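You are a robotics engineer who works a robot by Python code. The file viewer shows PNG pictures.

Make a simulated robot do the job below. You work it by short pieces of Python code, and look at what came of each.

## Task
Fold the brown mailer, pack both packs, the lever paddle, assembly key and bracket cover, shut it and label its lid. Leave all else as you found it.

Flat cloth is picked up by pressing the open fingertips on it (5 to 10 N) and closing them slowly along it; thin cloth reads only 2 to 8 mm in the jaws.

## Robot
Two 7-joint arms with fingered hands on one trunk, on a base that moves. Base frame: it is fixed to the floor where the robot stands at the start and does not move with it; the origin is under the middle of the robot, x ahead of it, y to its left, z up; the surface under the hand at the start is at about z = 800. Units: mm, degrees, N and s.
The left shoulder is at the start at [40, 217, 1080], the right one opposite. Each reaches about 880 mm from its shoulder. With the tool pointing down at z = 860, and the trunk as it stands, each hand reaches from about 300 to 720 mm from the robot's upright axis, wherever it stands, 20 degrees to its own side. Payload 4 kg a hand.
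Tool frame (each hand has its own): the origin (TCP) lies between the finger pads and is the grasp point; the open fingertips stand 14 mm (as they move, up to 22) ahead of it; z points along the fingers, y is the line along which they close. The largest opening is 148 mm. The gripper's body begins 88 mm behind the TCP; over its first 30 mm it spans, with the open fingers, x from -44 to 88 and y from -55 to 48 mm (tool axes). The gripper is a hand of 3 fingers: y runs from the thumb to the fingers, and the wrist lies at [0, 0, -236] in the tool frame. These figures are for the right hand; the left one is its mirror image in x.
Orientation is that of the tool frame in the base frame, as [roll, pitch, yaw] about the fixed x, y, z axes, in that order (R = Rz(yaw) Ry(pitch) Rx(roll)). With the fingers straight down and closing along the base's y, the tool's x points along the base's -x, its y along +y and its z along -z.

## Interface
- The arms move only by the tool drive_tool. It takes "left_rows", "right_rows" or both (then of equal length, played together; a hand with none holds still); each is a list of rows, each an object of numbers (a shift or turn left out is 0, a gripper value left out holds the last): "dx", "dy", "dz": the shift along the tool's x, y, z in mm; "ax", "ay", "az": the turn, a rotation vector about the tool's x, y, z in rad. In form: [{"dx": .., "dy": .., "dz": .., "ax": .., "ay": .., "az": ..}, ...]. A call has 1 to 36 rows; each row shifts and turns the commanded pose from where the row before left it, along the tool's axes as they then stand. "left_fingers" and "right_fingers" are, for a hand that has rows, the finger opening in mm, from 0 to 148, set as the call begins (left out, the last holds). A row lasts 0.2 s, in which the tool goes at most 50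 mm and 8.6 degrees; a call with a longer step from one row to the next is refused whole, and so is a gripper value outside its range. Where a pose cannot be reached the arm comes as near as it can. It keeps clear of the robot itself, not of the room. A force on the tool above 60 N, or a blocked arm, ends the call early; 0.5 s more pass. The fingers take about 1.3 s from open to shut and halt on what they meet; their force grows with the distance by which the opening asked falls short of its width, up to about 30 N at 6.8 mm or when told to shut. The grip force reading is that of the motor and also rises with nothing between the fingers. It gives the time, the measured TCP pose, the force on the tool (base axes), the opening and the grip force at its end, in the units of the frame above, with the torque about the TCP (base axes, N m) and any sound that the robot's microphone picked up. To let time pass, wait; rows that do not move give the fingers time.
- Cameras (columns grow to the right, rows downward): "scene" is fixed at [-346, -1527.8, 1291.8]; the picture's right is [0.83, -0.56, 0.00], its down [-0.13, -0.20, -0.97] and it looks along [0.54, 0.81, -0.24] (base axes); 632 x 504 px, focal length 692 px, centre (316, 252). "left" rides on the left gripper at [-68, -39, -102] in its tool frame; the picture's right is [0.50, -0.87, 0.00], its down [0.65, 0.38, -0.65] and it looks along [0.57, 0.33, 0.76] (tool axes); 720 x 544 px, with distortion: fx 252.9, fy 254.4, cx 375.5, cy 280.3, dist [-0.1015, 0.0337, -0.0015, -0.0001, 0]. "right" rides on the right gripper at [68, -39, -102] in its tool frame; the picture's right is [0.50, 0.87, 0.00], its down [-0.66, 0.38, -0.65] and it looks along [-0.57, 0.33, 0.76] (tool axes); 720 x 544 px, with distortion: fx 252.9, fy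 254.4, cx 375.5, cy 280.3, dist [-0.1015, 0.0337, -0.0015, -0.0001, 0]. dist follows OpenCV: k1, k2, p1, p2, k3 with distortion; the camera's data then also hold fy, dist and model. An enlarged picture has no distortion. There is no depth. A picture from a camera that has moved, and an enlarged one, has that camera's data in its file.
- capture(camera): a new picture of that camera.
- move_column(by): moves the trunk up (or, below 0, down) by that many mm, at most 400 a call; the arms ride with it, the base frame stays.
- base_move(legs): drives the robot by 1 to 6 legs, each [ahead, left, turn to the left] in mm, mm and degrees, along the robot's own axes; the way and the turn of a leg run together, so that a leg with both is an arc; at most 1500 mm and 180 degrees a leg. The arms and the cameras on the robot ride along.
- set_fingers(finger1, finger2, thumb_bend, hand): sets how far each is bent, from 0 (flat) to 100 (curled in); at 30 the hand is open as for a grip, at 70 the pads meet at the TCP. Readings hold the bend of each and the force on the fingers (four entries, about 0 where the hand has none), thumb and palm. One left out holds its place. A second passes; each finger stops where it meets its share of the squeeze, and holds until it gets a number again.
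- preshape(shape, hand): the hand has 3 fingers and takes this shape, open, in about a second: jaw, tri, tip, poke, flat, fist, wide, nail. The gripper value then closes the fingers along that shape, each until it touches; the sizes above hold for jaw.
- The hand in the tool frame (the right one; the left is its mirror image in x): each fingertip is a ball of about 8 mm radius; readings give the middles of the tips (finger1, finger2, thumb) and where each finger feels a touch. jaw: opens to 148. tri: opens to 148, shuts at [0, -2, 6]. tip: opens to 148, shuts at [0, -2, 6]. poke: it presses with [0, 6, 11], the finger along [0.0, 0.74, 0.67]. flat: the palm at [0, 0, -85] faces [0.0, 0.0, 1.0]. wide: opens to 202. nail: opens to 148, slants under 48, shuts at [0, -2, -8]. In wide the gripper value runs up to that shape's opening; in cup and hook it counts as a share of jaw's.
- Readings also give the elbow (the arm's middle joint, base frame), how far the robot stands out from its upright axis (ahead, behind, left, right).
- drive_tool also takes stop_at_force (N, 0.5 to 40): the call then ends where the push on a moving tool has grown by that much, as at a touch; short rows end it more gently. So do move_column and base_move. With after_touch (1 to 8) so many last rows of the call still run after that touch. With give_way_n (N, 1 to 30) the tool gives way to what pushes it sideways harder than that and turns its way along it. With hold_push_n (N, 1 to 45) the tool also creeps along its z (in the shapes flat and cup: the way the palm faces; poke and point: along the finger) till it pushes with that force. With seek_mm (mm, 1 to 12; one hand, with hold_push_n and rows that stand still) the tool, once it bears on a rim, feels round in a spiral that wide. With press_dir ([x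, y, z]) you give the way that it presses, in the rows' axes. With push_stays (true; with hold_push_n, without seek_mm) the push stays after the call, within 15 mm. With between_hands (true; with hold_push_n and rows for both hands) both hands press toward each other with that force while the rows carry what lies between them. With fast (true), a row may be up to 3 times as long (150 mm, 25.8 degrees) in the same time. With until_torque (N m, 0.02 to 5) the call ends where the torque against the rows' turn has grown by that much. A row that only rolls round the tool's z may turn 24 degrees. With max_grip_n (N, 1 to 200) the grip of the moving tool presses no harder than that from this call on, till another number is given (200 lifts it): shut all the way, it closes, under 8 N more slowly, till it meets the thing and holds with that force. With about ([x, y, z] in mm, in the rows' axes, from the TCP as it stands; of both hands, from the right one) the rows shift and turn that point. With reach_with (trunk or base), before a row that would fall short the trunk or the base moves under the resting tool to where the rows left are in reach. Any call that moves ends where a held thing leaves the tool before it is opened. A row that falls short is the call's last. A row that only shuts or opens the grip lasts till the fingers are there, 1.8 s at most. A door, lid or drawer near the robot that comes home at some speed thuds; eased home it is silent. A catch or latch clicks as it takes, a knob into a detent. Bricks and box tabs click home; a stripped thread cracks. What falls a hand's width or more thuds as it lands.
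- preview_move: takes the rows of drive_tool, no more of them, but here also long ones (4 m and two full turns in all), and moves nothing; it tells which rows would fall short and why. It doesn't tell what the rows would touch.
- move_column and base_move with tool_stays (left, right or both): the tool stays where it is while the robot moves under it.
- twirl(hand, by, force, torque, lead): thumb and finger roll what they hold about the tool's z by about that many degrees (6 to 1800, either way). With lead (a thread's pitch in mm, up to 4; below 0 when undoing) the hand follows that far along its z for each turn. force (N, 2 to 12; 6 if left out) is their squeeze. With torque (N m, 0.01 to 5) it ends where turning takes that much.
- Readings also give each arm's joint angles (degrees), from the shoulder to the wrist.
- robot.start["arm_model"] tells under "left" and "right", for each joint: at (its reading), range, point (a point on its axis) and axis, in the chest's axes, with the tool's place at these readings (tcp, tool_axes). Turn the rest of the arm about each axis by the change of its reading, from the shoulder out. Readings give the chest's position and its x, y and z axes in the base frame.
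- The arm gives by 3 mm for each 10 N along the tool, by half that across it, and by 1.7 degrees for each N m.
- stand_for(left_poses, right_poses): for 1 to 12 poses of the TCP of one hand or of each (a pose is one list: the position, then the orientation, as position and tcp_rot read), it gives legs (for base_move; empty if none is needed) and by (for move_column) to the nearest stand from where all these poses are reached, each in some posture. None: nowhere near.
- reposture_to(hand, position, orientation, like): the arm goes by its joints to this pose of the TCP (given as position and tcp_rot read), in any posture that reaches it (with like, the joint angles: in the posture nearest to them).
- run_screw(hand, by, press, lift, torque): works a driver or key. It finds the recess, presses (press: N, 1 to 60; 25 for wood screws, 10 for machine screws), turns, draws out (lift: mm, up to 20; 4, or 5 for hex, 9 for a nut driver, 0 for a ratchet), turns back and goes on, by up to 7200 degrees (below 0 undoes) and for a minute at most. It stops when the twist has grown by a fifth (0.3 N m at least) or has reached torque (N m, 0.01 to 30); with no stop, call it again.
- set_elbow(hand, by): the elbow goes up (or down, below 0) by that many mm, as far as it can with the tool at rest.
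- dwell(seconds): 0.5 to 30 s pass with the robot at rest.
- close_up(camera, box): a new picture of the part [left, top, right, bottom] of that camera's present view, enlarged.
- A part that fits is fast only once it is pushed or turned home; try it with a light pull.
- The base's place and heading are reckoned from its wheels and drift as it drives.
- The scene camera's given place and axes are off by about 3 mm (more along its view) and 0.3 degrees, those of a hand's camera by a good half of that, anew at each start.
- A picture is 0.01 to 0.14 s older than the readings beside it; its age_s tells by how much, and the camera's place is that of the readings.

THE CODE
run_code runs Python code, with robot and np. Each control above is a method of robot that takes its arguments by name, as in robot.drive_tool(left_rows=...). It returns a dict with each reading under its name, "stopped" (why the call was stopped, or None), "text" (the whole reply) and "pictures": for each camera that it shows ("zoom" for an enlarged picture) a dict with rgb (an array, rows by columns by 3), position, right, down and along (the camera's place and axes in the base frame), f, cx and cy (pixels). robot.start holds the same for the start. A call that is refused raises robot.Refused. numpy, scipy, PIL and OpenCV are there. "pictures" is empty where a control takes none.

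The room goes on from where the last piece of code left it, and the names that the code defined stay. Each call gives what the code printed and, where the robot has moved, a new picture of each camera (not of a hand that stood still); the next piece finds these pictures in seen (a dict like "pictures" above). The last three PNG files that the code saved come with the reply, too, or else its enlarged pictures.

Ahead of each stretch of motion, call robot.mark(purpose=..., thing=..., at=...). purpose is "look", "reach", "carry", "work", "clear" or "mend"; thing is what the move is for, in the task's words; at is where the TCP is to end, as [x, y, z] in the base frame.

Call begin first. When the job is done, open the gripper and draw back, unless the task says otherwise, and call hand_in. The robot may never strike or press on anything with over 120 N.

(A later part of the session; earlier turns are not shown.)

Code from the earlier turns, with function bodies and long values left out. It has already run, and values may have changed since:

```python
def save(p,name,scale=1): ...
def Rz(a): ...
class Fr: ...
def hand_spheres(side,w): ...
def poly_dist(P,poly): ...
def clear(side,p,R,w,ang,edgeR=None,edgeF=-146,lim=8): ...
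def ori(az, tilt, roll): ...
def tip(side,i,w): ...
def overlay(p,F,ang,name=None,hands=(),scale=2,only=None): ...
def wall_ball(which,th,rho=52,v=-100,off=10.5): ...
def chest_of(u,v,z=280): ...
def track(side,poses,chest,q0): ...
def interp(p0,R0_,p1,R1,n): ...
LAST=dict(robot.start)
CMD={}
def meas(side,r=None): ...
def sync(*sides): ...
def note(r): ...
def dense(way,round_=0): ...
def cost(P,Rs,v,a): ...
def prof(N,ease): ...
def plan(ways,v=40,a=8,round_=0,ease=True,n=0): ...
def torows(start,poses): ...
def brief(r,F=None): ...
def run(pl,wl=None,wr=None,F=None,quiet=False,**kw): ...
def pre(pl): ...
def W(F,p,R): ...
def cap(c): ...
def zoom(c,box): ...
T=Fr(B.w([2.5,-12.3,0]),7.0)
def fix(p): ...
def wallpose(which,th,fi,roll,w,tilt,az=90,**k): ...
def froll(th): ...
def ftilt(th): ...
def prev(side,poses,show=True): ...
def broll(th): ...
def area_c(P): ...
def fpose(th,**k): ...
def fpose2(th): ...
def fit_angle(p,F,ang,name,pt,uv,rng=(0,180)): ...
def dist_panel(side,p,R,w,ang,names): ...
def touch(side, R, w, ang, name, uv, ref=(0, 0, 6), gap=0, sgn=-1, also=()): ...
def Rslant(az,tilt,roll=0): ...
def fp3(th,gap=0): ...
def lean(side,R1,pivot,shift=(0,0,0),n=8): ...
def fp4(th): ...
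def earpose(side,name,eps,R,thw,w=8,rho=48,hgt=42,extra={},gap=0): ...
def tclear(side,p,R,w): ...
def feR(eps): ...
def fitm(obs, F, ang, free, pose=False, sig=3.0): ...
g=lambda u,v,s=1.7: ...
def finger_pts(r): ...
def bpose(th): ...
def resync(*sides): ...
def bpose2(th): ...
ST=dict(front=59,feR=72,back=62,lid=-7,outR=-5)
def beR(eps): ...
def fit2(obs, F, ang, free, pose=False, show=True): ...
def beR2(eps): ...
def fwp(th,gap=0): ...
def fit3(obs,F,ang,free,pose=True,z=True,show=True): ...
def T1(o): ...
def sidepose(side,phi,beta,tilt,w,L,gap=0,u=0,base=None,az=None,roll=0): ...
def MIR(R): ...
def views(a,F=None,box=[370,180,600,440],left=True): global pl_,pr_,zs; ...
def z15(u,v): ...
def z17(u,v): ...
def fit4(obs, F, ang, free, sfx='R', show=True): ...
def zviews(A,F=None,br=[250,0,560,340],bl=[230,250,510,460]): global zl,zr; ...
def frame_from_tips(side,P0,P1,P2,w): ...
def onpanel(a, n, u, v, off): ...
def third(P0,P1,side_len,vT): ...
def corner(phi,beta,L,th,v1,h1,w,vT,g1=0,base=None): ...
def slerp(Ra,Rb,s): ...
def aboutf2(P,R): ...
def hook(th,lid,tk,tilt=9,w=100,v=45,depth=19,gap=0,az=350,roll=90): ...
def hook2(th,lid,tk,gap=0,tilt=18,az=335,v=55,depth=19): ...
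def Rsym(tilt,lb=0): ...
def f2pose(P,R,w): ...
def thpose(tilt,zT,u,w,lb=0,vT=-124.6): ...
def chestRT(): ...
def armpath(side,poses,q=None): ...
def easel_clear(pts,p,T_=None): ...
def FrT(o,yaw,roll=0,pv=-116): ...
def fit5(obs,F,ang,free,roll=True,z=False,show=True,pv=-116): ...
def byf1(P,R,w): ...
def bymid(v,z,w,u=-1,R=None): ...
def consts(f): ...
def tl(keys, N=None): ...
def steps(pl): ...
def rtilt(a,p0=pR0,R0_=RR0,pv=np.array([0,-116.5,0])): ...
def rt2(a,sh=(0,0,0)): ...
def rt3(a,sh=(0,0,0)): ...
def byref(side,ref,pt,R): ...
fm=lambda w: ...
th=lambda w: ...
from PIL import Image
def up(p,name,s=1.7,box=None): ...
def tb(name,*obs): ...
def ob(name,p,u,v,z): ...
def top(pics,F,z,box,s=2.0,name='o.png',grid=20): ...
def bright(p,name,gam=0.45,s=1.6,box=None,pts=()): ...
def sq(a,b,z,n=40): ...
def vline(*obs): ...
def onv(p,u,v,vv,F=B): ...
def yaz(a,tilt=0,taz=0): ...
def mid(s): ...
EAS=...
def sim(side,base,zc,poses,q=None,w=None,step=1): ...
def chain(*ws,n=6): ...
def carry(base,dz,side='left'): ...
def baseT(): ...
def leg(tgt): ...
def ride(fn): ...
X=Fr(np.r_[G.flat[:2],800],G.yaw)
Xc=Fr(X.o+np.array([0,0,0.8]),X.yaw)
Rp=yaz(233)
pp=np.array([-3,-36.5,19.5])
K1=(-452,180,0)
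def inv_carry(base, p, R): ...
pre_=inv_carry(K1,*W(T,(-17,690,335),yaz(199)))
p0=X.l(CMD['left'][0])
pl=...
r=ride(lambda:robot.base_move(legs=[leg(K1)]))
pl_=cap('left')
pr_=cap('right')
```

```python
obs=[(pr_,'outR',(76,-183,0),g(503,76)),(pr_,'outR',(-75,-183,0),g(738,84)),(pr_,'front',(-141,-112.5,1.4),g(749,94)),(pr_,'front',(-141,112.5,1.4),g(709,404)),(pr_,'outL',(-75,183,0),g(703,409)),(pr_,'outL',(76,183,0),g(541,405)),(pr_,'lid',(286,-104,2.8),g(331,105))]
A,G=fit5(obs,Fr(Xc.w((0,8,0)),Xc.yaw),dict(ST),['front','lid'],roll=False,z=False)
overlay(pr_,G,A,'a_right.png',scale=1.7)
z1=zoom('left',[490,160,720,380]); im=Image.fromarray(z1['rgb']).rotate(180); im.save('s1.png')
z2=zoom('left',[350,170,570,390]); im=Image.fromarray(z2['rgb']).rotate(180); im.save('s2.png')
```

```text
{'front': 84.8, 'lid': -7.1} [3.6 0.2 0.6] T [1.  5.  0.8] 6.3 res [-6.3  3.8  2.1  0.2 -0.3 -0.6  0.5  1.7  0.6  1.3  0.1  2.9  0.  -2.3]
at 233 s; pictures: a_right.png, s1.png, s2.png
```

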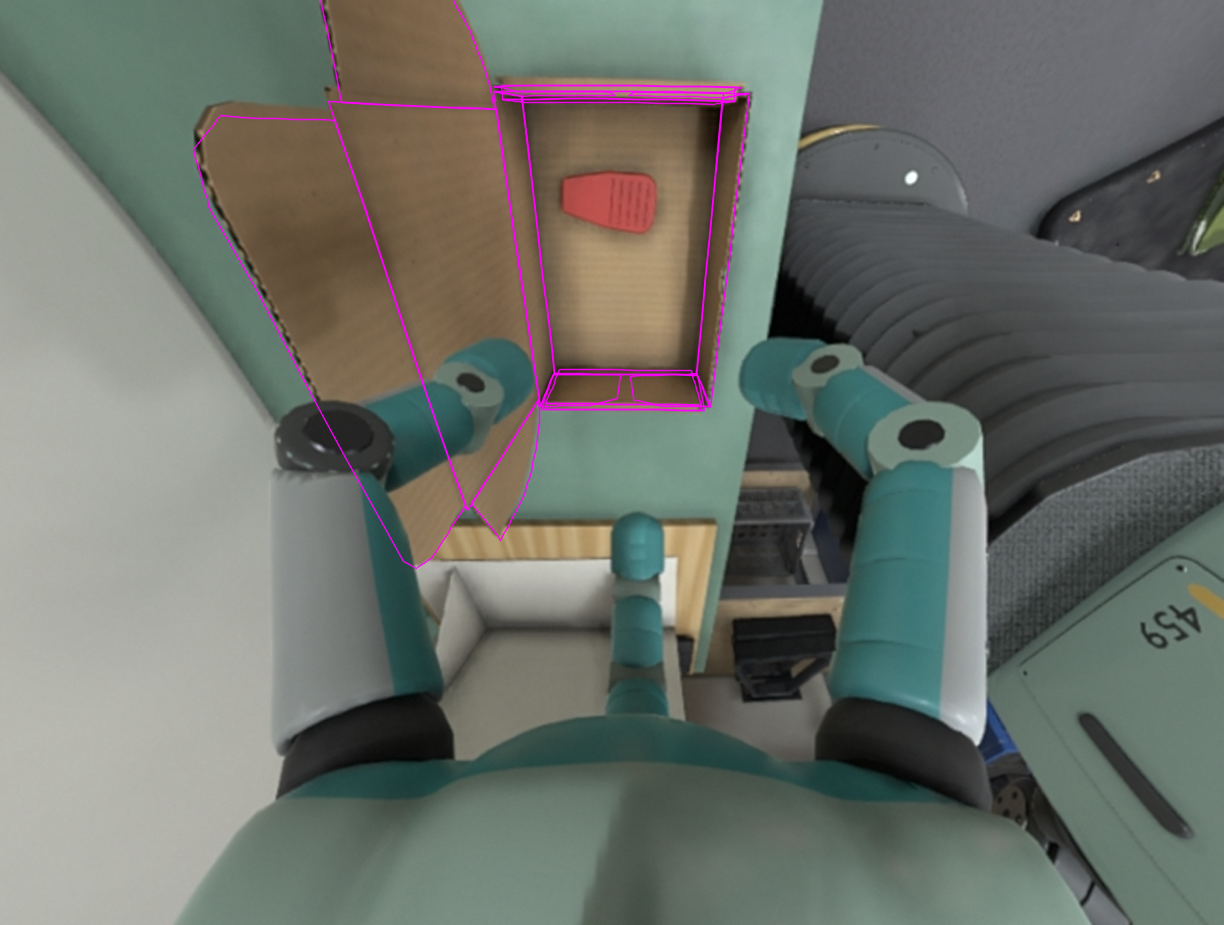

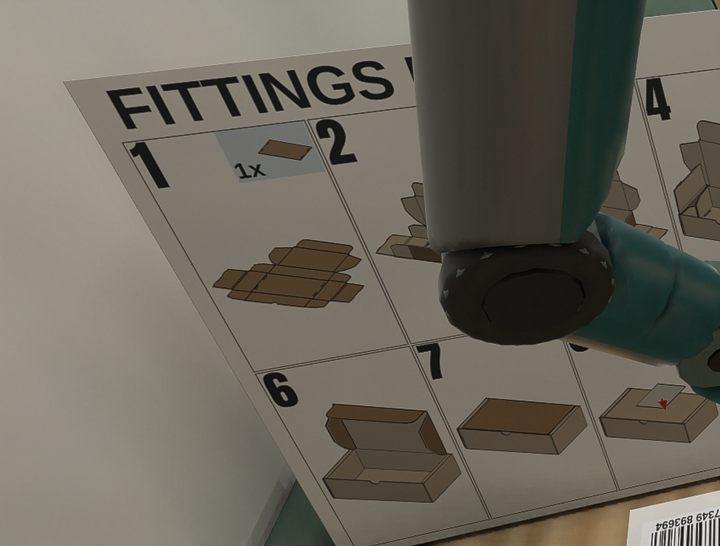

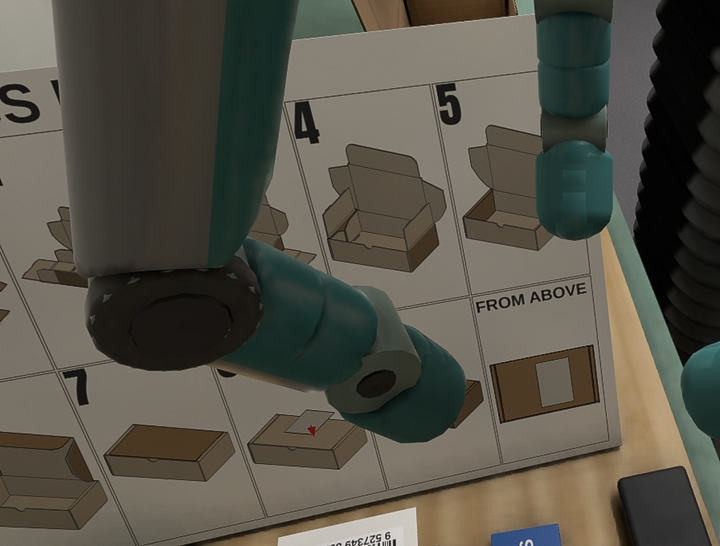

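```python
X=Fr(T.w((0.5,4,0)),6.2); Xc=Fr(X.o+np.array([0,0,0.8]),X.yaw); ST['front']=85
pB=pl_
top([pl_,fix(cap('scene'))],T,-210,(-520,120,700,1000),1.4,'s1.png',50)
z1=zoom('left',[0,0,300,200]); bright(z1,'s2.png',0.6,1.5)
z2=zoom('left',[440,0,720,200]); bright(z2,'s3.png',0.6,1.5)
```

```text
at 233 s; pictures: s1.png, s2.png, s3.png
```

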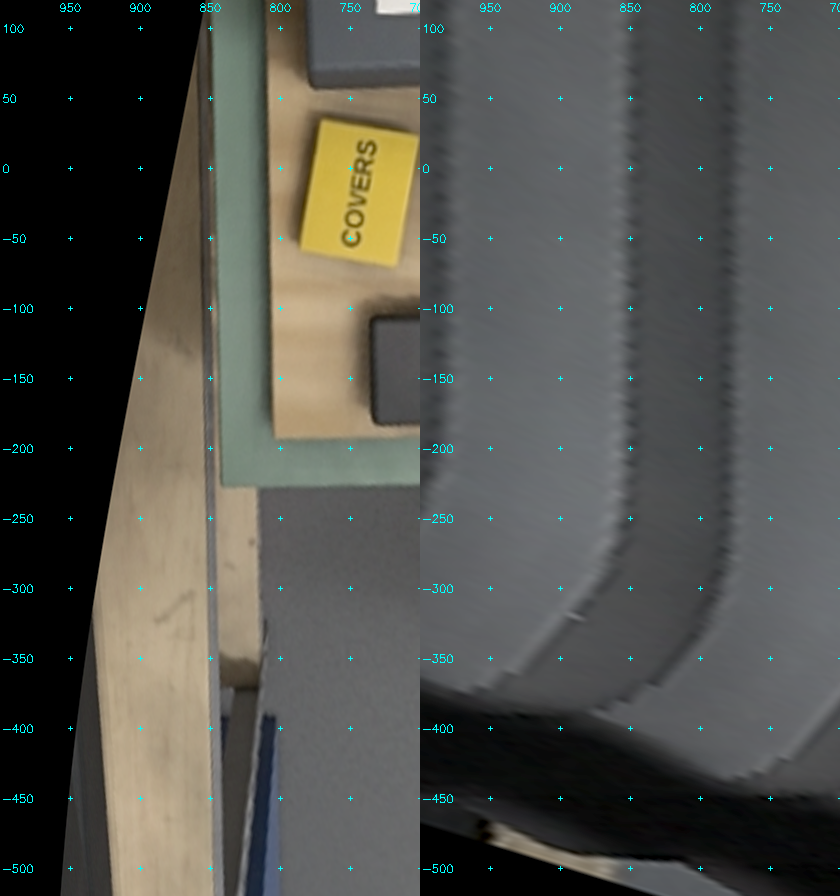

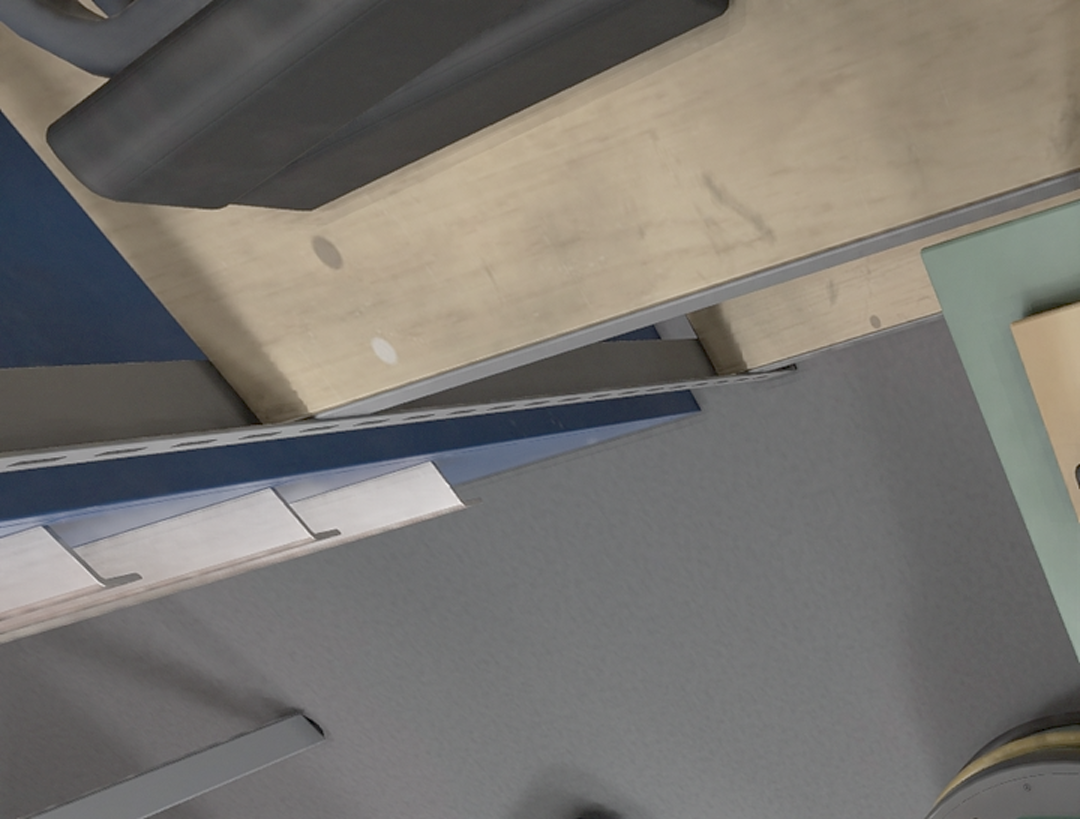

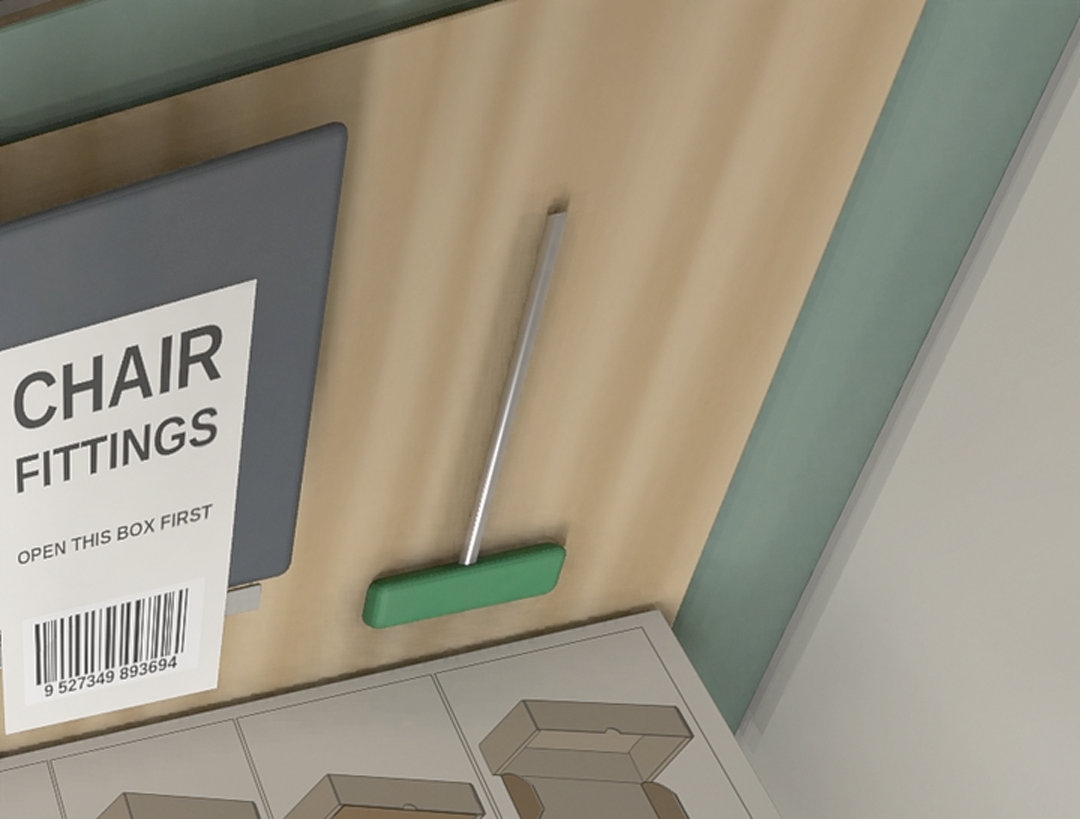

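```python
def hs(side,ws):
    out=[];nm=[]
    for key,w in zip(('f1','f2','th'),ws):
        S,N=hand_spheres(side,w)[:2]
        for s,n in zip(S,N):
            if n.startswith(key) or (key=='th' and n[:2] not in('f1','f2','th')): out.append(s); nm.append(n)
    return np.array(out),nm
r2w=lambda r:2*r-16
r2b=lambda r:70-(r-8)/1.85
OB={'yellow':((-12.5,755.4,24),(29.7,22.2,8.5),-10.6),'blue':((3.3,679,24),(22,37.5,8.5),-1.7),'cover':((-91,685.5,26),(24.5,64.5,10),0),
    'disp':((101,725,54),(63,54,40),-1),'label':((97,696,94),(37.5,57,0.5),-1),'shelf':((-80,1052,270),(420,200,22),0),'board':((120,565,8),(240,230,7.5),0.6)}
def bdist(P,c,hf,yw):
    q=(P-np.array(c))@Rz(yw); d=np.abs(q)-np.array(hf); return np.linalg.norm(np.maximum(d,0),axis=1)+np.minimum(d.max(1),0)
def oclear(side,p,R,ws,F=None,ob=None,lim=10,skip=()):
    F=F or T; S,N=hs(side,ws); P=F.l(p)+S[:,:3]@(F.R.T@R).T; out={}
    for k,(c,hf,yw) in (ob or OB).items():
        if k in skip: continue
        d=bdist(P,c,hf,yw)-S[:,3]; i=d.argmin()
        if d[i]<lim: out[k]=(round(float(d[i]),1),N[i])
    if ob is None:
        d=np.linalg.norm(P[:,None]-(EAS+[3,7,0])[None],axis=2).min(1)-S[:,3]; i=d.argmin()
        if d[i]<lim+6: out['easel']=(round(float(d[i]),1),N[i])
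    return out
rp,rs=16.2,57.8; wsY=(r2w(rp),r2w(rs),r2w(rp))
Yf=Fr(T.w((-12.5,755.4,0)),7-10.6)
gY=W(Yf,(-8,24.6,32),yaz(210,1,90)); print(T.l(gY[0]).round(1))
parkR=W(T,(-60,-250,290),yaz(150))
pl=tl({'left':[(6,*W(T,(-27,722,150),yaz(199.4))),(9,*W(T,(-28,742,92),yaz(199.4))),(12,*W(T,(-21,777,60),gY[1]@np.eye(3) if 0 else T.R.T@gY[1]))],'right':[(10,*parkR)]})
steps(pl); pre(pl)
for p,R in pl['left'][4:]+interp(*pl['left'][-1],*gY,3): print(T.l(p).round(0),oclear('left',p,R,wsY,lim=14))
sim('left',baseT(),1165,pl['left']+[gY],step=4)
```

```text
[-15.8 781.1  32. ]
left 12 max mm 41.6 max deg 0.5
right 12 max mm 35.6 max deg 0.0
12 rows; preview: every row is in reach
left fingertips at the last pose, as now bent (base frame): [[403.0, 409.0, 855.0], [428.0, 355.0, 854.0], [463.0, 406.0, 855.0]]
right fingertips at the last pose, as now bent (base frame): [[486.0, -658.0, 1084.0], [515.0, -590.0, 1084.0], [560.0, -649.0, 1084.0]]
[-26. 717. 180.] {}
[-27. 722. 150.] {}
[-28. 728. 128.] {}
[-28. 734. 108.] {}
[-28. 742.  92.] {}
[-26. 755.  78.] {}
[-23. 770.  65.] {'disp': (9.4, 'thp')}
[-21. 777.  60.] {'disp': (9.0, 'thp')}
[-19. 778.  51.] {'yellow': (6.3, 'thd'), 'blue': (9.2, 'f2d'), 'disp': (7.8, 'thp')}
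[-18. 780.  41.] {'yellow': (1.4, 'thd'), 'blue': (4.2, 'f2d'), 'disp': (7.7, 'thp'), 'board': (10.8, 'f2d')}
[-16. 781.  32.] {'yellow': (2.6, 'thd'), 'blue': (2.7, 'f2d'), 'disp': (7.9, 'thp'), 'board': (1.5, 'f2d')}
[-18. 700. 324.] err 0 [ 140.   65. -128.   79. -118.  129.  -17.] elbow [-287.  719.  491.] easel 246 rack 64
[-26. 717. 180.] err 0 [ 123.   74. -124.   89. -115.  107.   -3.] elbow [-304.  744.  419.] easel 190 rack 39
[-28. 742.  92.] err 0 [ 110.   75. -125.   85. -110.   91.   -0.] elbow [-300.  746.  391.] easel 169 rack 37
[-16. 781.  32.] err 0 [  99.   71. -124.   72. -102.   79.   -5.] elbow [-273.  736.  372.] easel 172 rack 13
[-16. 781.  32.] err 0 [  99.   71. -124.   72. -102.   79.   -5.] elbow [-273.  736.  372.] easel 172 rack 13
  min easel 169 min rack 13 max err 0
at 233 s; pictures: scene
```

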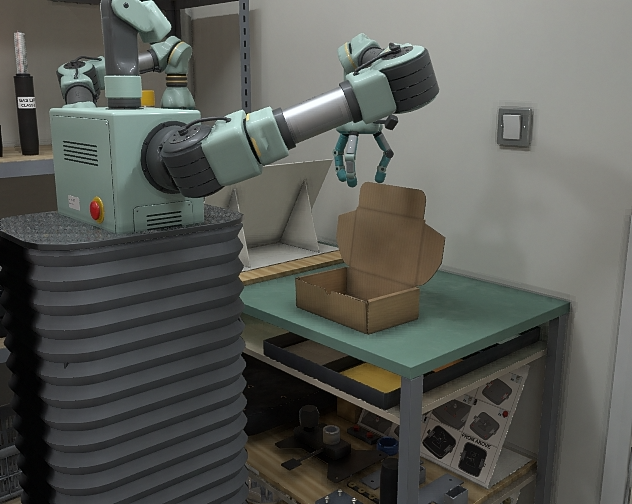

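```python
robot.mark(purpose='reach',thing='COVERS pack',at=list(gY[0]))
r=robot.set_fingers(finger1=round(r2b(rp)),finger2=round(r2b(rs)),thumb_bend=round(r2b(rp)),hand='left'); note(r); print(r['left_fingertips'],r['left_bend'])
r=run(pl,F=T); print(r['left_fingertips'],r['stands out'],T.l(np.array(LAST['left_elbow'])).round())
pl_=cap('left'); top([pB,pl_],T,31,(-70,50,690,810),5,'s1.png',10)
```

```text
[[-12.5, 8.6, 6.2], [50.0, 29.1, 5.5], [-0.4, -14.7, 6.3]] [66.0, 43.0, 66.0]
t 238.4 stopped: None
  left pos [432.3 389.8 860.3] box [-21.59 775.21  60.3 ] err [-0.37 -1.85  0.3 ] 0.1 F [0.1, 0.4, -0.7] T [0.01, 0.0, 0.03] w 11.6 g 0.0 ff [0.0, 0.1, 0.0, 0.0, 0.1, 0.0]
  right pos [ 519.3 -630.8 1089.4] box [ -59.62 -248.39  289.4 ] err [ 0.18  1.65 -0.6 ] 0.3 F [-0.5, -0.1, 0.9] T [0.0, 0.01, 0.0] w 68.8 g 0.1 ff [0.0, 0.0, 0.0, 0.0, 0.0, 0.0]
  | left joints allow a turn about the tool's z of: [170.0, -180.0]
  | right joints allow a turn about the tool's z of: [180.0, -190.0]
[[-12.5, 8.6, 6.2], [50.0, 29.1, 5.5], [-0.4, -14.7, 6.3]] [493.0, 276.0, 694.0, 627.0] [-293.  747.  379.]
at 238 s; pictures: scene, right, left, s1.png
```

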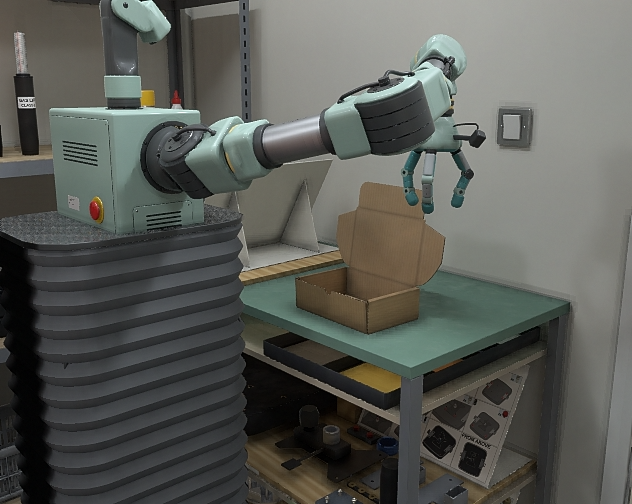

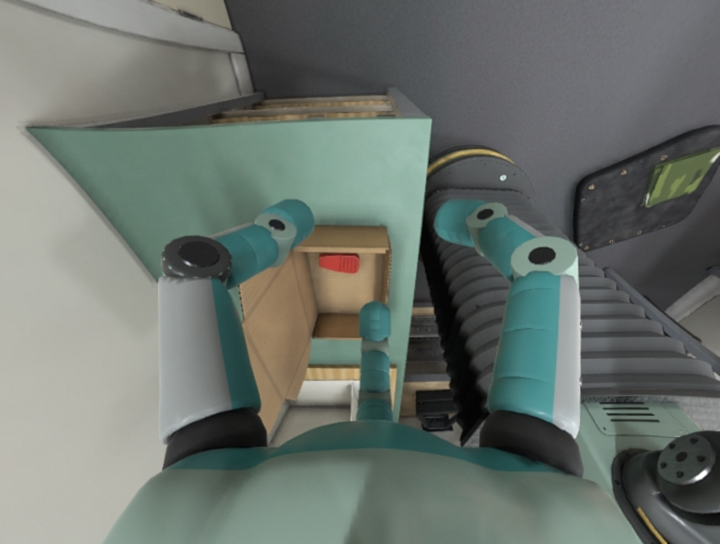

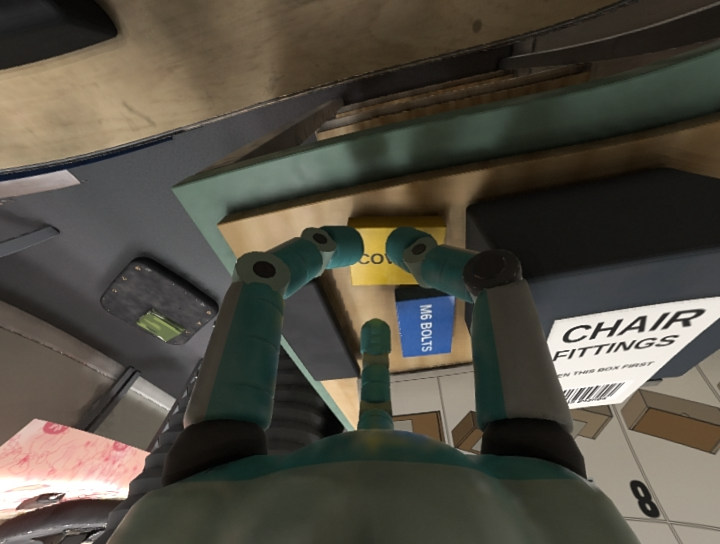

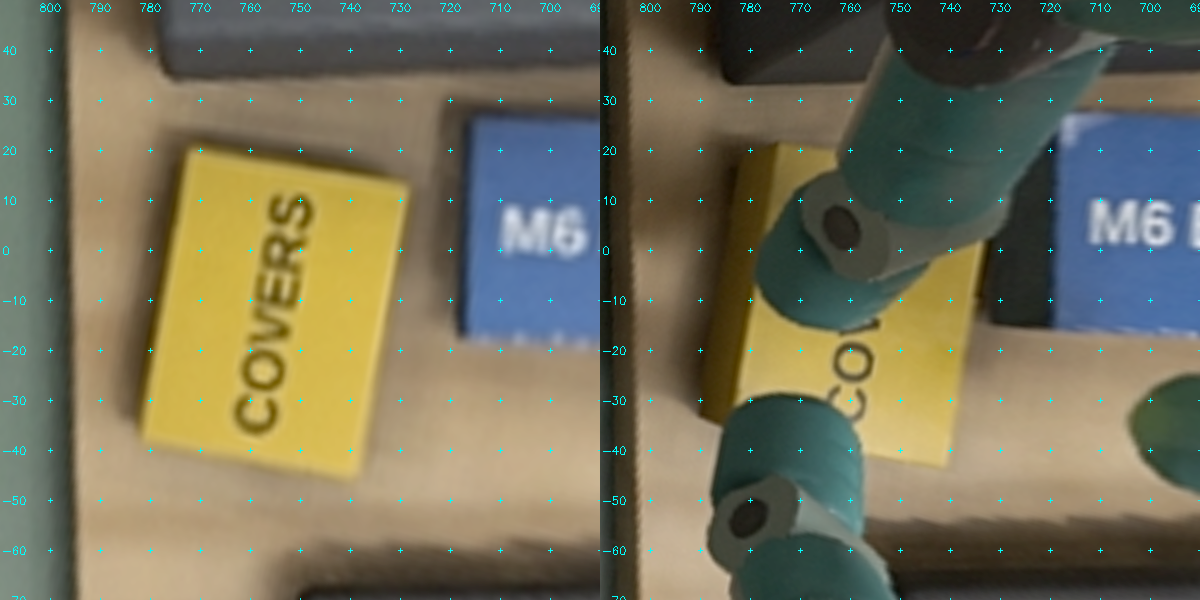

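```python
Yf=Fr(T.w((-11.3,756.8,0)),7-10.6)
gY=W(Yf,(-7.5,25.6,31.5),yaz(210,0.7,90))
pl=tl({'left':[(2,gY[0]+[0,0,17],gY[1]),(5,*gY)]})
r=run(pl,F=T); print(Yf.l(meas('left')[0]).round(1),r['stands out'])
if max(r['left_finger forces'])<0.6 and np.linalg.norm(r['left_ft_force'])<3:
    r=robot.set_fingers(finger2=54,hand='left'); note(r); brief(r,T); print(r['left_fingertips'],r['left_bend'])
pl_=cap('left'); save(pl_,'s1.png')
```

```text
t 239.8 stopped: None
  left pos [437.3 397.8 833.1] box [-15.65 782.54  33.1 ] err [-1.58 -1.01  1.6 ] 0.2 F [-0.2, 0.0, 0.4] T [0.02, 0.03, 0.0] w 11.6 g 0.1 ff [0.0, 0.0, 0.0, 0.0, 0.0, 0.0]
  right pos [ 519.4 -630.8 1089.4] box [ -59.52 -248.4   289.4 ] err [ 0.28  1.65 -0.6 ] 0.3 F [-0.2, 0.1, -0.2] T [0.03, -0.01, 0.04] w 68.8 g 0.0 ff [0.0, 0.0, 0.1, 0.0, 0.0, 0.0]
  | left joints allow a turn about the tool's z of: [160.0, -180.0]
[-9.  24.5 33.1] [498.0, 276.0, 701.0, 627.0]
t 241.1 stopped: None
  left pos [437.  397.9 832.9] box [-15.94 782.67  32.9 ] err [-1.88 -0.91  1.4 ] 0.2 F [0.5, -0.5, 0.6] T [0.02, -0.01, 0.03] w 12.2 g 5.6 ff [2.7, 5.4, 0.0, 0.0, 2.9, 0.0]
  right pos [ 519.4 -630.7 1089.4] box [ -59.51 -248.3   289.4 ] err [ 0.28  1.75 -0.6 ] 0.3 F [-0.5, -0.6, 0.3] T [-0.01, 0.03, 0.06] w 68.8 g 0.0 ff [0.0, 0.0, 0.0, 0.0, 0.1, 0.0]
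  | left_touch: [[-8.6, 13.1, 7.2], [37.9, 22.0, 6.1], [5.4, -11.9, 5.5]]
[[-14.1, 8.3, 5.8], [42.9, 24.6, 5.3], [-0.2, -14.7, 4.7]] [66.0, 48.0, 66.0]
at 241 s; pictures: scene, left, s1.png
```

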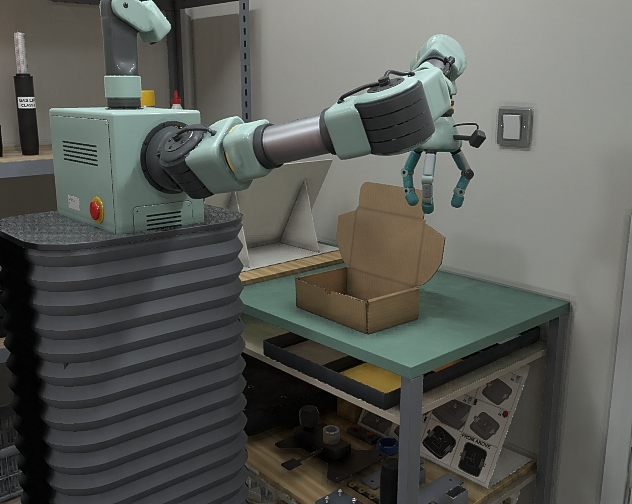

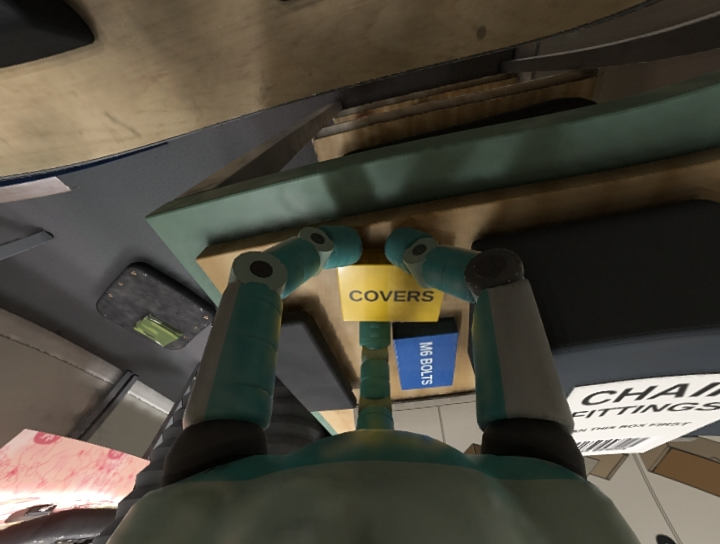

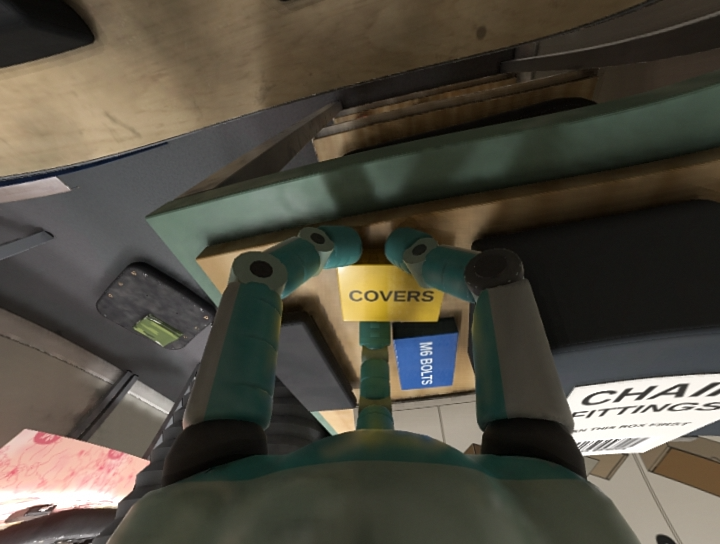

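```python
RY=yaz(210); pY=np.array([-18,61,21.])
print(clear('left',pY,RY,16,ST,lim=12))
pl=tl({'left':[(3,*W(T,(-20,779,62),yaz(199.4))),(6,*W(T,(-28,742,95),yaz(199.4))),(9,*W(T,(-27,708,185),yaz(201))),(14,*W(T,(-10,590,328),yaz(204))),(18,*W(T,(-5,430,338),yaz(207))),(23,*W(X,(-15,240,280),RY)),(28,*W(X,(-18,85,130),RY)),(32,*W(X,pY+[0,0,40],RY))]})
steps(pl); pre(pl)
print([ (i,c) for i,(p,R) in enumerate(pl['left']) for c in [oclear('left',p,R,wsY,lim=14,skip=('yellow','board'))] if c])
print([ (i,c) for i,(p,R) in enumerate(pl['left']) for c in [clear('left',X.l(p),X.R.T@R,60,ST,lim=15)] if c])
sim('left',baseT(),1165,pl['left'],step=6)
```

```text
{'floor': (4.2, 'f1d'), 'front': (7.2, 'f1p'), 'spL': (12.0, 'f1p'), 'inL': (11.2, 'f1p'), 'table': (7.0, 'f1d')}
left 32 max mm 49.9 max deg 0.8
32 rows; preview: every row is in reach
left fingertips at the last pose, as now bent (base frame): [[506.0, -310.0, 856.0], [527.0, -365.0, 856.0], [534.0, -307.0, 857.0]]
[(0, {'blue': (4.1, 'f2d'), 'disp': (9.4, 'thp')}), (1, {'blue': (8.9, 'f2d'), 'disp': (9.5, 'thp')}), (2, {'disp': (10.5, 'thp')}), (3, {'disp': (13.5, 'thp')})]
[(29, {'spL': (13.6, 'f1d'), 'inL': (13.6, 'f1d')})]
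[-15. 783.  37.] err 0 [  97.   71. -121.   71. -103.   81.   -7.] elbow [-274.  737.  369.] easel 177 rack 9
[-29. 731. 119.] err 0 [ 112.   76. -121.   87. -114.   97.   -0.] elbow [-305.  747.  395.] easel 173 rack 36
[-13. 619. 315.] err 0 [ 133.   63. -117.   92. -117.  127.    4.] elbow [-268.  713.  485.] easel 173 rack 70
[ -6. 391. 335.] err 0 [ 121.   41.  -98.  101. -106.  122.   46.] elbow [-163.  616.  517.] easel 119 rack 167
[-14. 170. 226.] err 0 [ 104.   12.  -92.   98. -111.  109.   80.] elbow [-64. 445. 456.] easel 110 rack 338
[-17.  67.  68.] err 0 [  87.   -4.  -99.   83. -121.   97.   88.] elbow [-56. 340. 347.] easel 60 rack 391
[-17.  65.  61.] err 0 [  87.   -5.  -99.   83. -121.   97.   88.] elbow [-56. 338. 342.] easel 59 rack 391
  min easel 59 min rack 9 max err 0
at 241 s; pictures: scene
```

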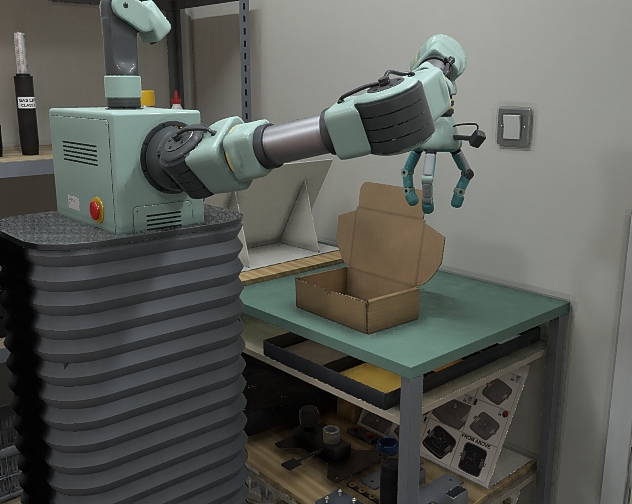

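```python
robot.mark(purpose='carry',thing='COVERS pack',at=list(X.w(pY)))
r=run(pl,F=X,max_grip_n=20); print(T.l(np.array(LAST['left_elbow'])).round(),LAST['left_joint angles'],r['left_fingertips'])
pl_=cap('left'); pr_=cap('right'); overlay(pl_,Xc,ST,'a_left.png',scale=1.7)
```

```text
t 248.4 stopped: None
  left pos [ 521.6 -316.9  860.6] box [-20.4   58.61  60.6 ] err [-2.13 -2.63 -0.4 ] 0.1 F [0.0, -0.7, 0.2] T [-0.03, -0.01, -0.02] w 11.2 g 4.9 ff [2.4, 4.9, 0.0, 0.0, 2.3, 0.0]
  right pos [ 519.7 -632.7 1087.8] box [ -56.39 -255.14  287.8 ] err [ 0.58 -0.25 -2.2 ] 0.4 F [0.7, 0.1, 0.5] T [0.03, 0.0, 0.01] w 68.8 g 0.1 ff [0.1, 0.0, 0.0, 0.1, 0.1, 0.1]
  | left_touch: [[-7.9, 10.2, 6.4], [37.1, 22.2, 5.8], [5.0, -12.0, 5.8]]
  | left joints allow a turn about the tool's z of: [260.0, -100.0]
[-53. 342. 345.] [87.2, -5.2, -99.5, 84.6, -121.3, 96.5, 90.0] [[-14.3, 6.9, 6.9], [42.3, 24.7, 6.1], [0.0, -16.3, 7.3]]
at 248 s; pictures: scene, left, a_left.png
```

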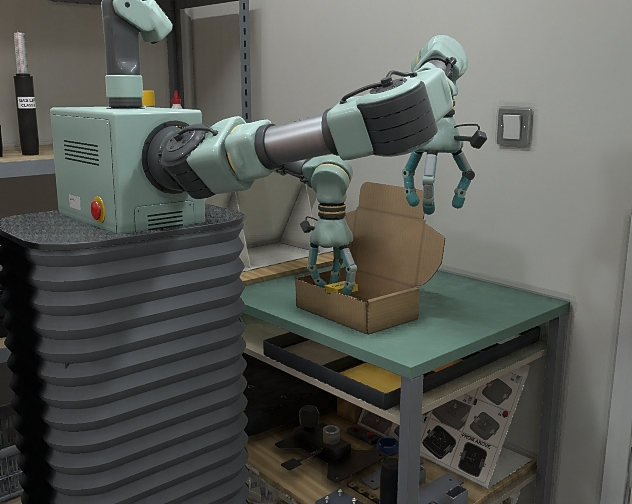

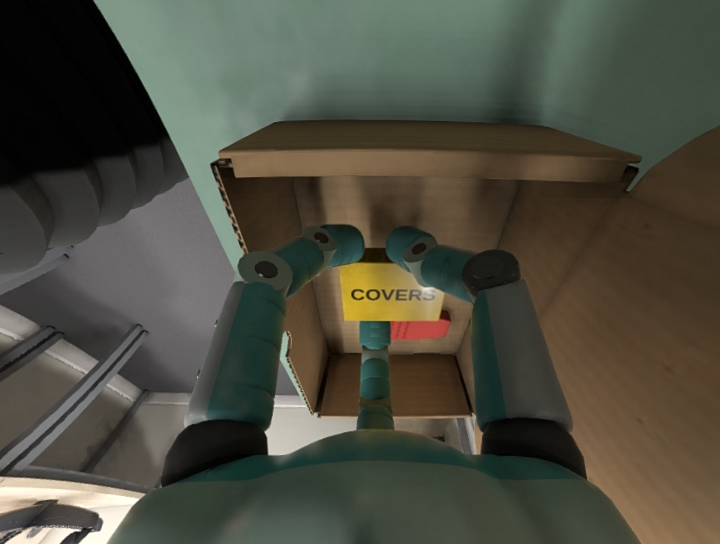

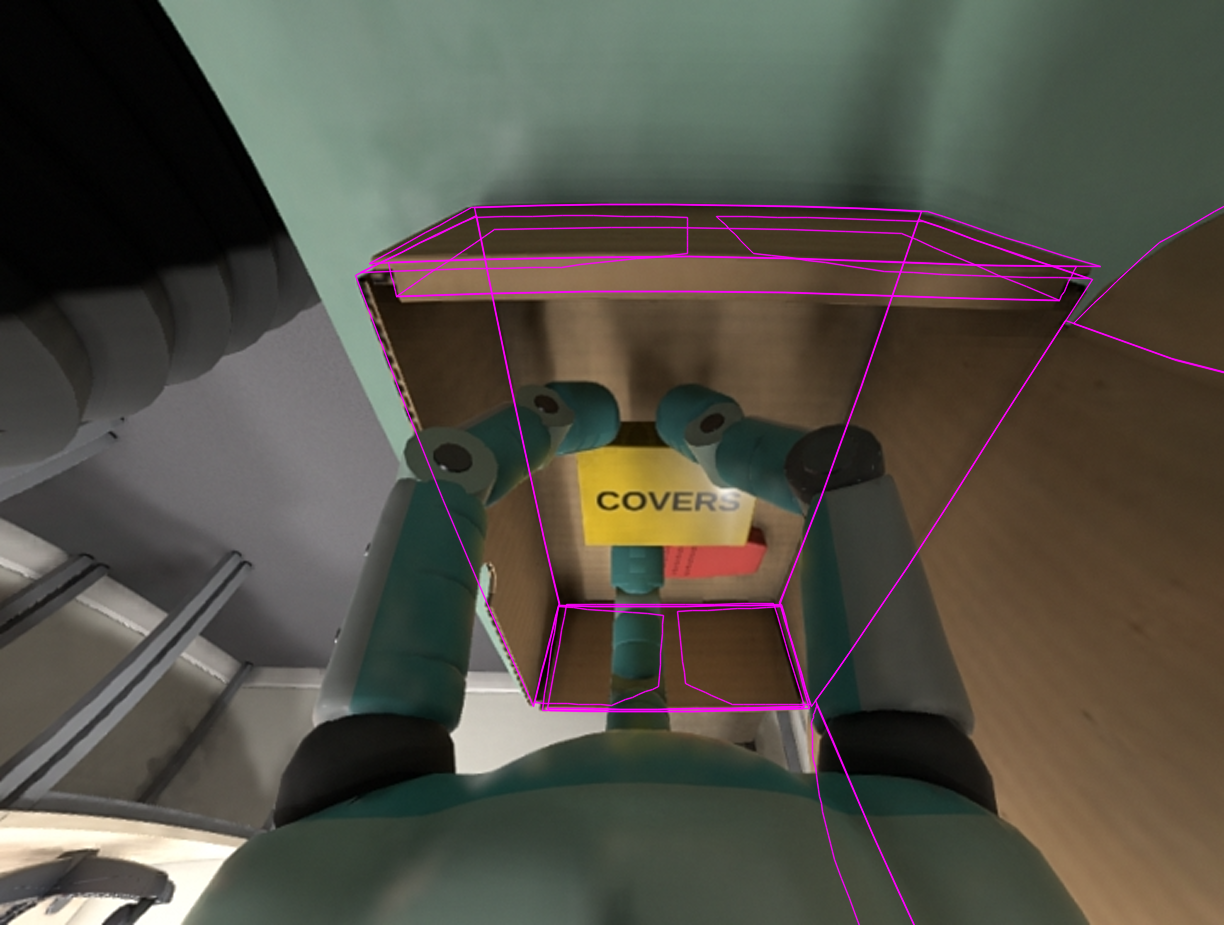

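```python
pY=np.array([-17,62,21.])
r=run(tl({'left':[(4,*W(X,pY+[0,0,4],RY))]}),F=X,quiet=True); print(X.l(meas('left')[0]).round(1),r['left_ft_force'])
r=run({'left':[W(X,pY+[0,0,4-2*k],RY) for k in range(1,5)]},F=X,stop_at_force=2.5)
r=robot.set_fingers(finger2=42,hand='left'); note(r); brief(r,X); print(r['left_fingertips'])
```

```text
[-17.6  60.2  23.8] [-0.7, 0.4, 0.0]
t 251.2 stopped: stopped in row 4 (left hand): the force on the tool changed by as much as was asked; the commanded pose now lies on the row's line, as far along as the tool got
  left pos [ 524.9 -313.5  820. ] box [-16.75  61.64  20.  ] err [ 0.29 -0.34  3.  ] 0.1 F [1.1, 0.6, -0.9] T [-0.03, 0.01, 0.01] w 11.1 g 4.4 ff [2.5, 4.7, 0.0, 0.1, 2.3, 0.1]
  right pos [ 519.8 -632.6 1087.7] box [ -56.28 -255.05  287.7 ] err [ 0.68 -0.15 -2.3 ] 0.4 F [0.6, 0.5, -0.6] T [0.01, 0.01, 0.02] w 68.8 g 0.0 ff [0.0, 0.0, 0.0, 0.0, 0.0, 0.1]
  | left_touch: [[-7.9, 9.8, 5.5], [37.3, 22.0, 5.9], [4.8, -11.6, 6.7]]
  | left joints allow a turn about the tool's z of: [270.0, -100.0]
  | stopped in row 4 (left hand): the force on the tool changed by as much as was asked; the commanded pose now lies on the row's line, as far along as the tool got
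t 252.3 stopped: None
  left pos [ 524.9 -313.7  820.5] box [-16.77  61.44  20.5 ] err [ 0.  -0.2  0.5] 0.0 F [0.1, -0.8, 0.2] T [-0.03, -0.01, -0.01] w 12.7 g 0.0 ff [0.0, 0.1, 0.0, 0.0, 0.1, 0.0]
  right pos [ 519.6 -632.7 1087.8] box [ -56.49 -255.13  287.8 ] err [ 0.48 -0.25 -2.2 ] 0.4 F [0.5, -0.8, 0.1] T [-0.03, 0.02, 0.01] w 68.8 g 0.0 ff [0.0, 0.1, 0.1, 0.0, 0.0, 0.0]
[[-14.0, 8.5, 6.1], [51.1, 29.7, 6.1], [0.0, -16.5, 5.8]]
at 252 s; pictures: scene, left
```

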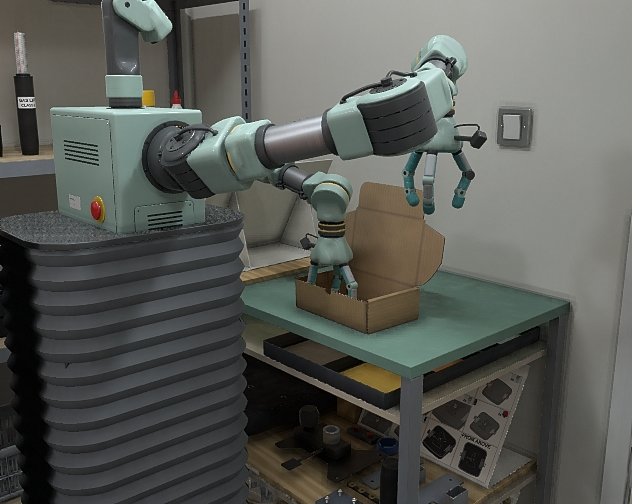

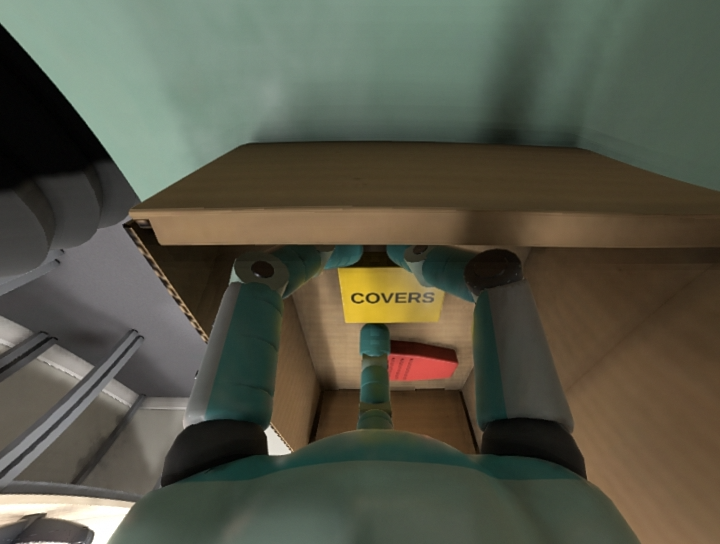

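```python
del OB['yellow']
Bf=Fr(T.w((4.3,680.4,0)),7-1.7); OB['blue']=((4.3,680.4,23.5),(22,37.3,8),-1.7)
RB=yaz(210,19,0); wsB=(r2w(9.8),r2w(90),r2w(9.8))
pairm=(tip('left',0,wsB[0])+tip('left',2,wsB[2]))/2
gB=W(Bf,np.array([0,48.3,27.3])-RB@pairm,RB); print(T.l(gB[0]).round(1),oclear('left',*gB,wsB,lim=15))
pB_=np.array([45,27,0])+np.array([0,45.3,14.5])-RB@pairm
S,N=hs('left',wsB); print(pB_.round(1),clear('left',pB_,RB,wsB[0],ST,lim=12))
RBT=T.R.T@gB[1]
pl=tl({'left':[(2,*W(X,(-17,63.5,40),RY)),(5,*W(X,(-18,80,125),RY)),(10,*W(X,(-15,240,280),yaz(210,3,0))),(15,*W(T,(5,430,338),yaz(209,7,0))),(19,*W(T,(10,590,328),yaz(209,11,0))),(24,*W(T,(5,700,190),yaz(208,16,0))),(28,gB[0]+[0,0,55],gB[1])]})
steps(pl); pre(pl)
print([ (i,c) for i,(p,R) in enumerate(pl['left']) for c in [oclear('left',p,R,wsB,lim=14,skip=('board',))] if c])
sim('left',baseT(),1165,pl['left']+[gB],step=5)
sim('left',baseT(),1165,[W(X,pB_+[0,0,100],RB),W(X,pB_,RB)])
```

```text
[  3.6 723.8  33. ] {'blue': (0.9, 'f2d'), 'disp': (0.2, 'thp'), 'board': (1.0, 'f1d')}
[43.  67.4 20.2] {'floor': (0.9, 'f1d'), 'back': (-1.9, 'thp'), 'lid': (-1.9, 'thp'), 'feL': (11.2, 'f1p'), 'beL': (11.1, 'thp'), 'spL': (7.2, 'thp'), 'inL': (7.1, 'f1p'), 'dustL': (6.2, 'thp'), 'table': (3.7, 'f1d')}
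left 28 max mm 50.8 max deg 1.1
28 rows; preview: every row is in reach
left fingertips at the last pose, as now bent (base frame): [[449.0, 348.0, 878.0], [468.0, 281.0, 882.0], [475.0, 350.0, 887.0]]
[(27, {'disp': (13.2, 'thd')})]
[-15.  66.  26.] err 0 [  84.   -5. -102.   81. -122.   94.   88.] elbow [-59. 336. 321.] easel 52 rack 391
[-16. 101. 157.] err 0 [  97.    1.  -95.   90. -115.  103.   86.] elbow [-54. 377. 412.] easel 84 rack 391
[ -8. 279. 297.] err 0 [ 114.   28.  -92.  105. -107.  113.   70.] elbow [-110.  544.  505.] easel 157 rack 239
[  7. 471. 337.] err 0 [ 125.   52. -102.  104. -111.  118.   41.] elbow [-212.  669.  506.] easel 113 rack 114
[  8. 645. 289.] err 0 [ 128.   72. -110.   98. -119.  113.   17.] elbow [-298.  737.  445.] easel 179 rack 46
[  4. 717. 126.] err 0 [ 109.   83. -115.   98. -115.   79.   22.] elbow [-344.  758.  378.] easel 162 rack 25
[  4. 724.  33.] err 0 [  97.   81. -120.   94. -110.   57.   29.] elbow [-330.  755.  362.] easel 123 rack 28
  min easel 52 min rack 25 max err 0
[ 44.  71. 120.] err 0 [  96.   -4. -102.   89. -131.   94.   96.] elbow [-56. 345. 398.] easel 89 rack 391
[44. 71. 20.] err 0 [  85.   -5. -108.   84. -139.   88.  100.] elbow [-58. 337. 328.] easel 54 rack 391
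  min easel 54 min rack 391 max err 0
at 252 s; pictures: scene
```

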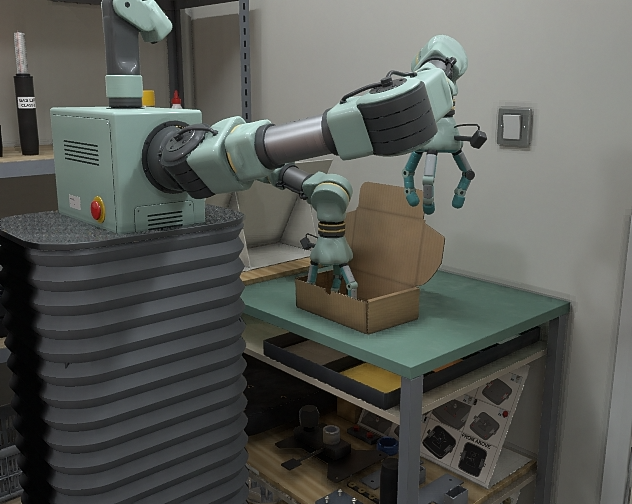

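```python
RB=yaz(210,22,0); wsB=(0,r2w(91),0)
pairm=(tip('left',0,0)+tip('left',2,0))/2
gB=W(Bf,np.array([-3.5,48.3,27.3])-RB@pairm,RB); print(T.l(gB[0]).round(1),oclear('left',*gB,wsB,lim=15))
pl=tl({'left':[(2,*W(X,(-17,63.5,40),RY)),(5,*W(X,(-18,80,125),RY)),(11,*W(X,(-15,240,280),yaz(210,4,0))),(16,*W(T,(10,430,338),yaz(209,8,0))),(20,*W(T,(15,590,328),yaz(209,12,0))),(25,*W(T,(5,700,190),yaz(208,18,0))),(29,gB[0]+[0,0,52],gB[1])]})
steps(pl)
robot.mark(purpose='reach',thing='M6 BOLTS pack',at=list(gB[0]))
r=run(pl,F=T); print(T.l(np.array(LAST['left_elbow'])).round(),LAST['left_joint angles'])
r=robot.set_fingers(finger1=70,finger2=25,thumb_bend=70,hand='left'); note(r); print(r['left_fingertips'],r['left_bend'])
pl_=cap('left'); top([pB,pl_],T,30,(-130,50,610,770),3.6,'s1.png',10)
pr_=cap('right'); zr=zoom('right',[280,210,410,350]); top([zr],X,18,(-90,90,-120,120),3.5,'s2.png',10)
```

```text
[ -0.1 724.9  32.9] {'blue': (0.9, 'f2d'), 'disp': (7.8, 'thp'), 'board': (1.2, 'f1d')}
left 29 max mm 43.7 max deg 1.3
t 259.3 stopped: None
  left pos [459.2 339.8 883.7] box [ -0.98 722.3   83.7 ] err [-0.53 -2.64 -1.16] 0.3 F [0.6, 0.2, 0.7] T [0.02, 0.02, -0.01] w 12.2 g 0.0 ff [0.1, 0.0, 0.1, 0.0, 0.1, 0.0]
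  right pos [ 519.6 -631.4 1088.9] box [ -59.39 -249.02  288.9 ] err [ 0.48  1.05 -1.1 ] 0.3 F [0.5, -0.2, 0.5] T [-0.01, 0.04, -0.02] w 68.8 g 0.2 ff [0.0, 0.0, 0.0, 0.0, 0.0, 0.0]
  | left joints allow a turn about the tool's z of: [200.0, -140.0]
[-366.  765.  363.] [99.5, 86.5, -111.9, 101.1, -115.8, 65.8, 27.4]
[[-7.7, 5.1, 5.4], [70.6, 40.6, 4.9], [-0.1, -7.8, 5.9]] [69.0, 30.0, 70.0]
at 261 s; pictures: scene, left, s1.png, s2.png
```

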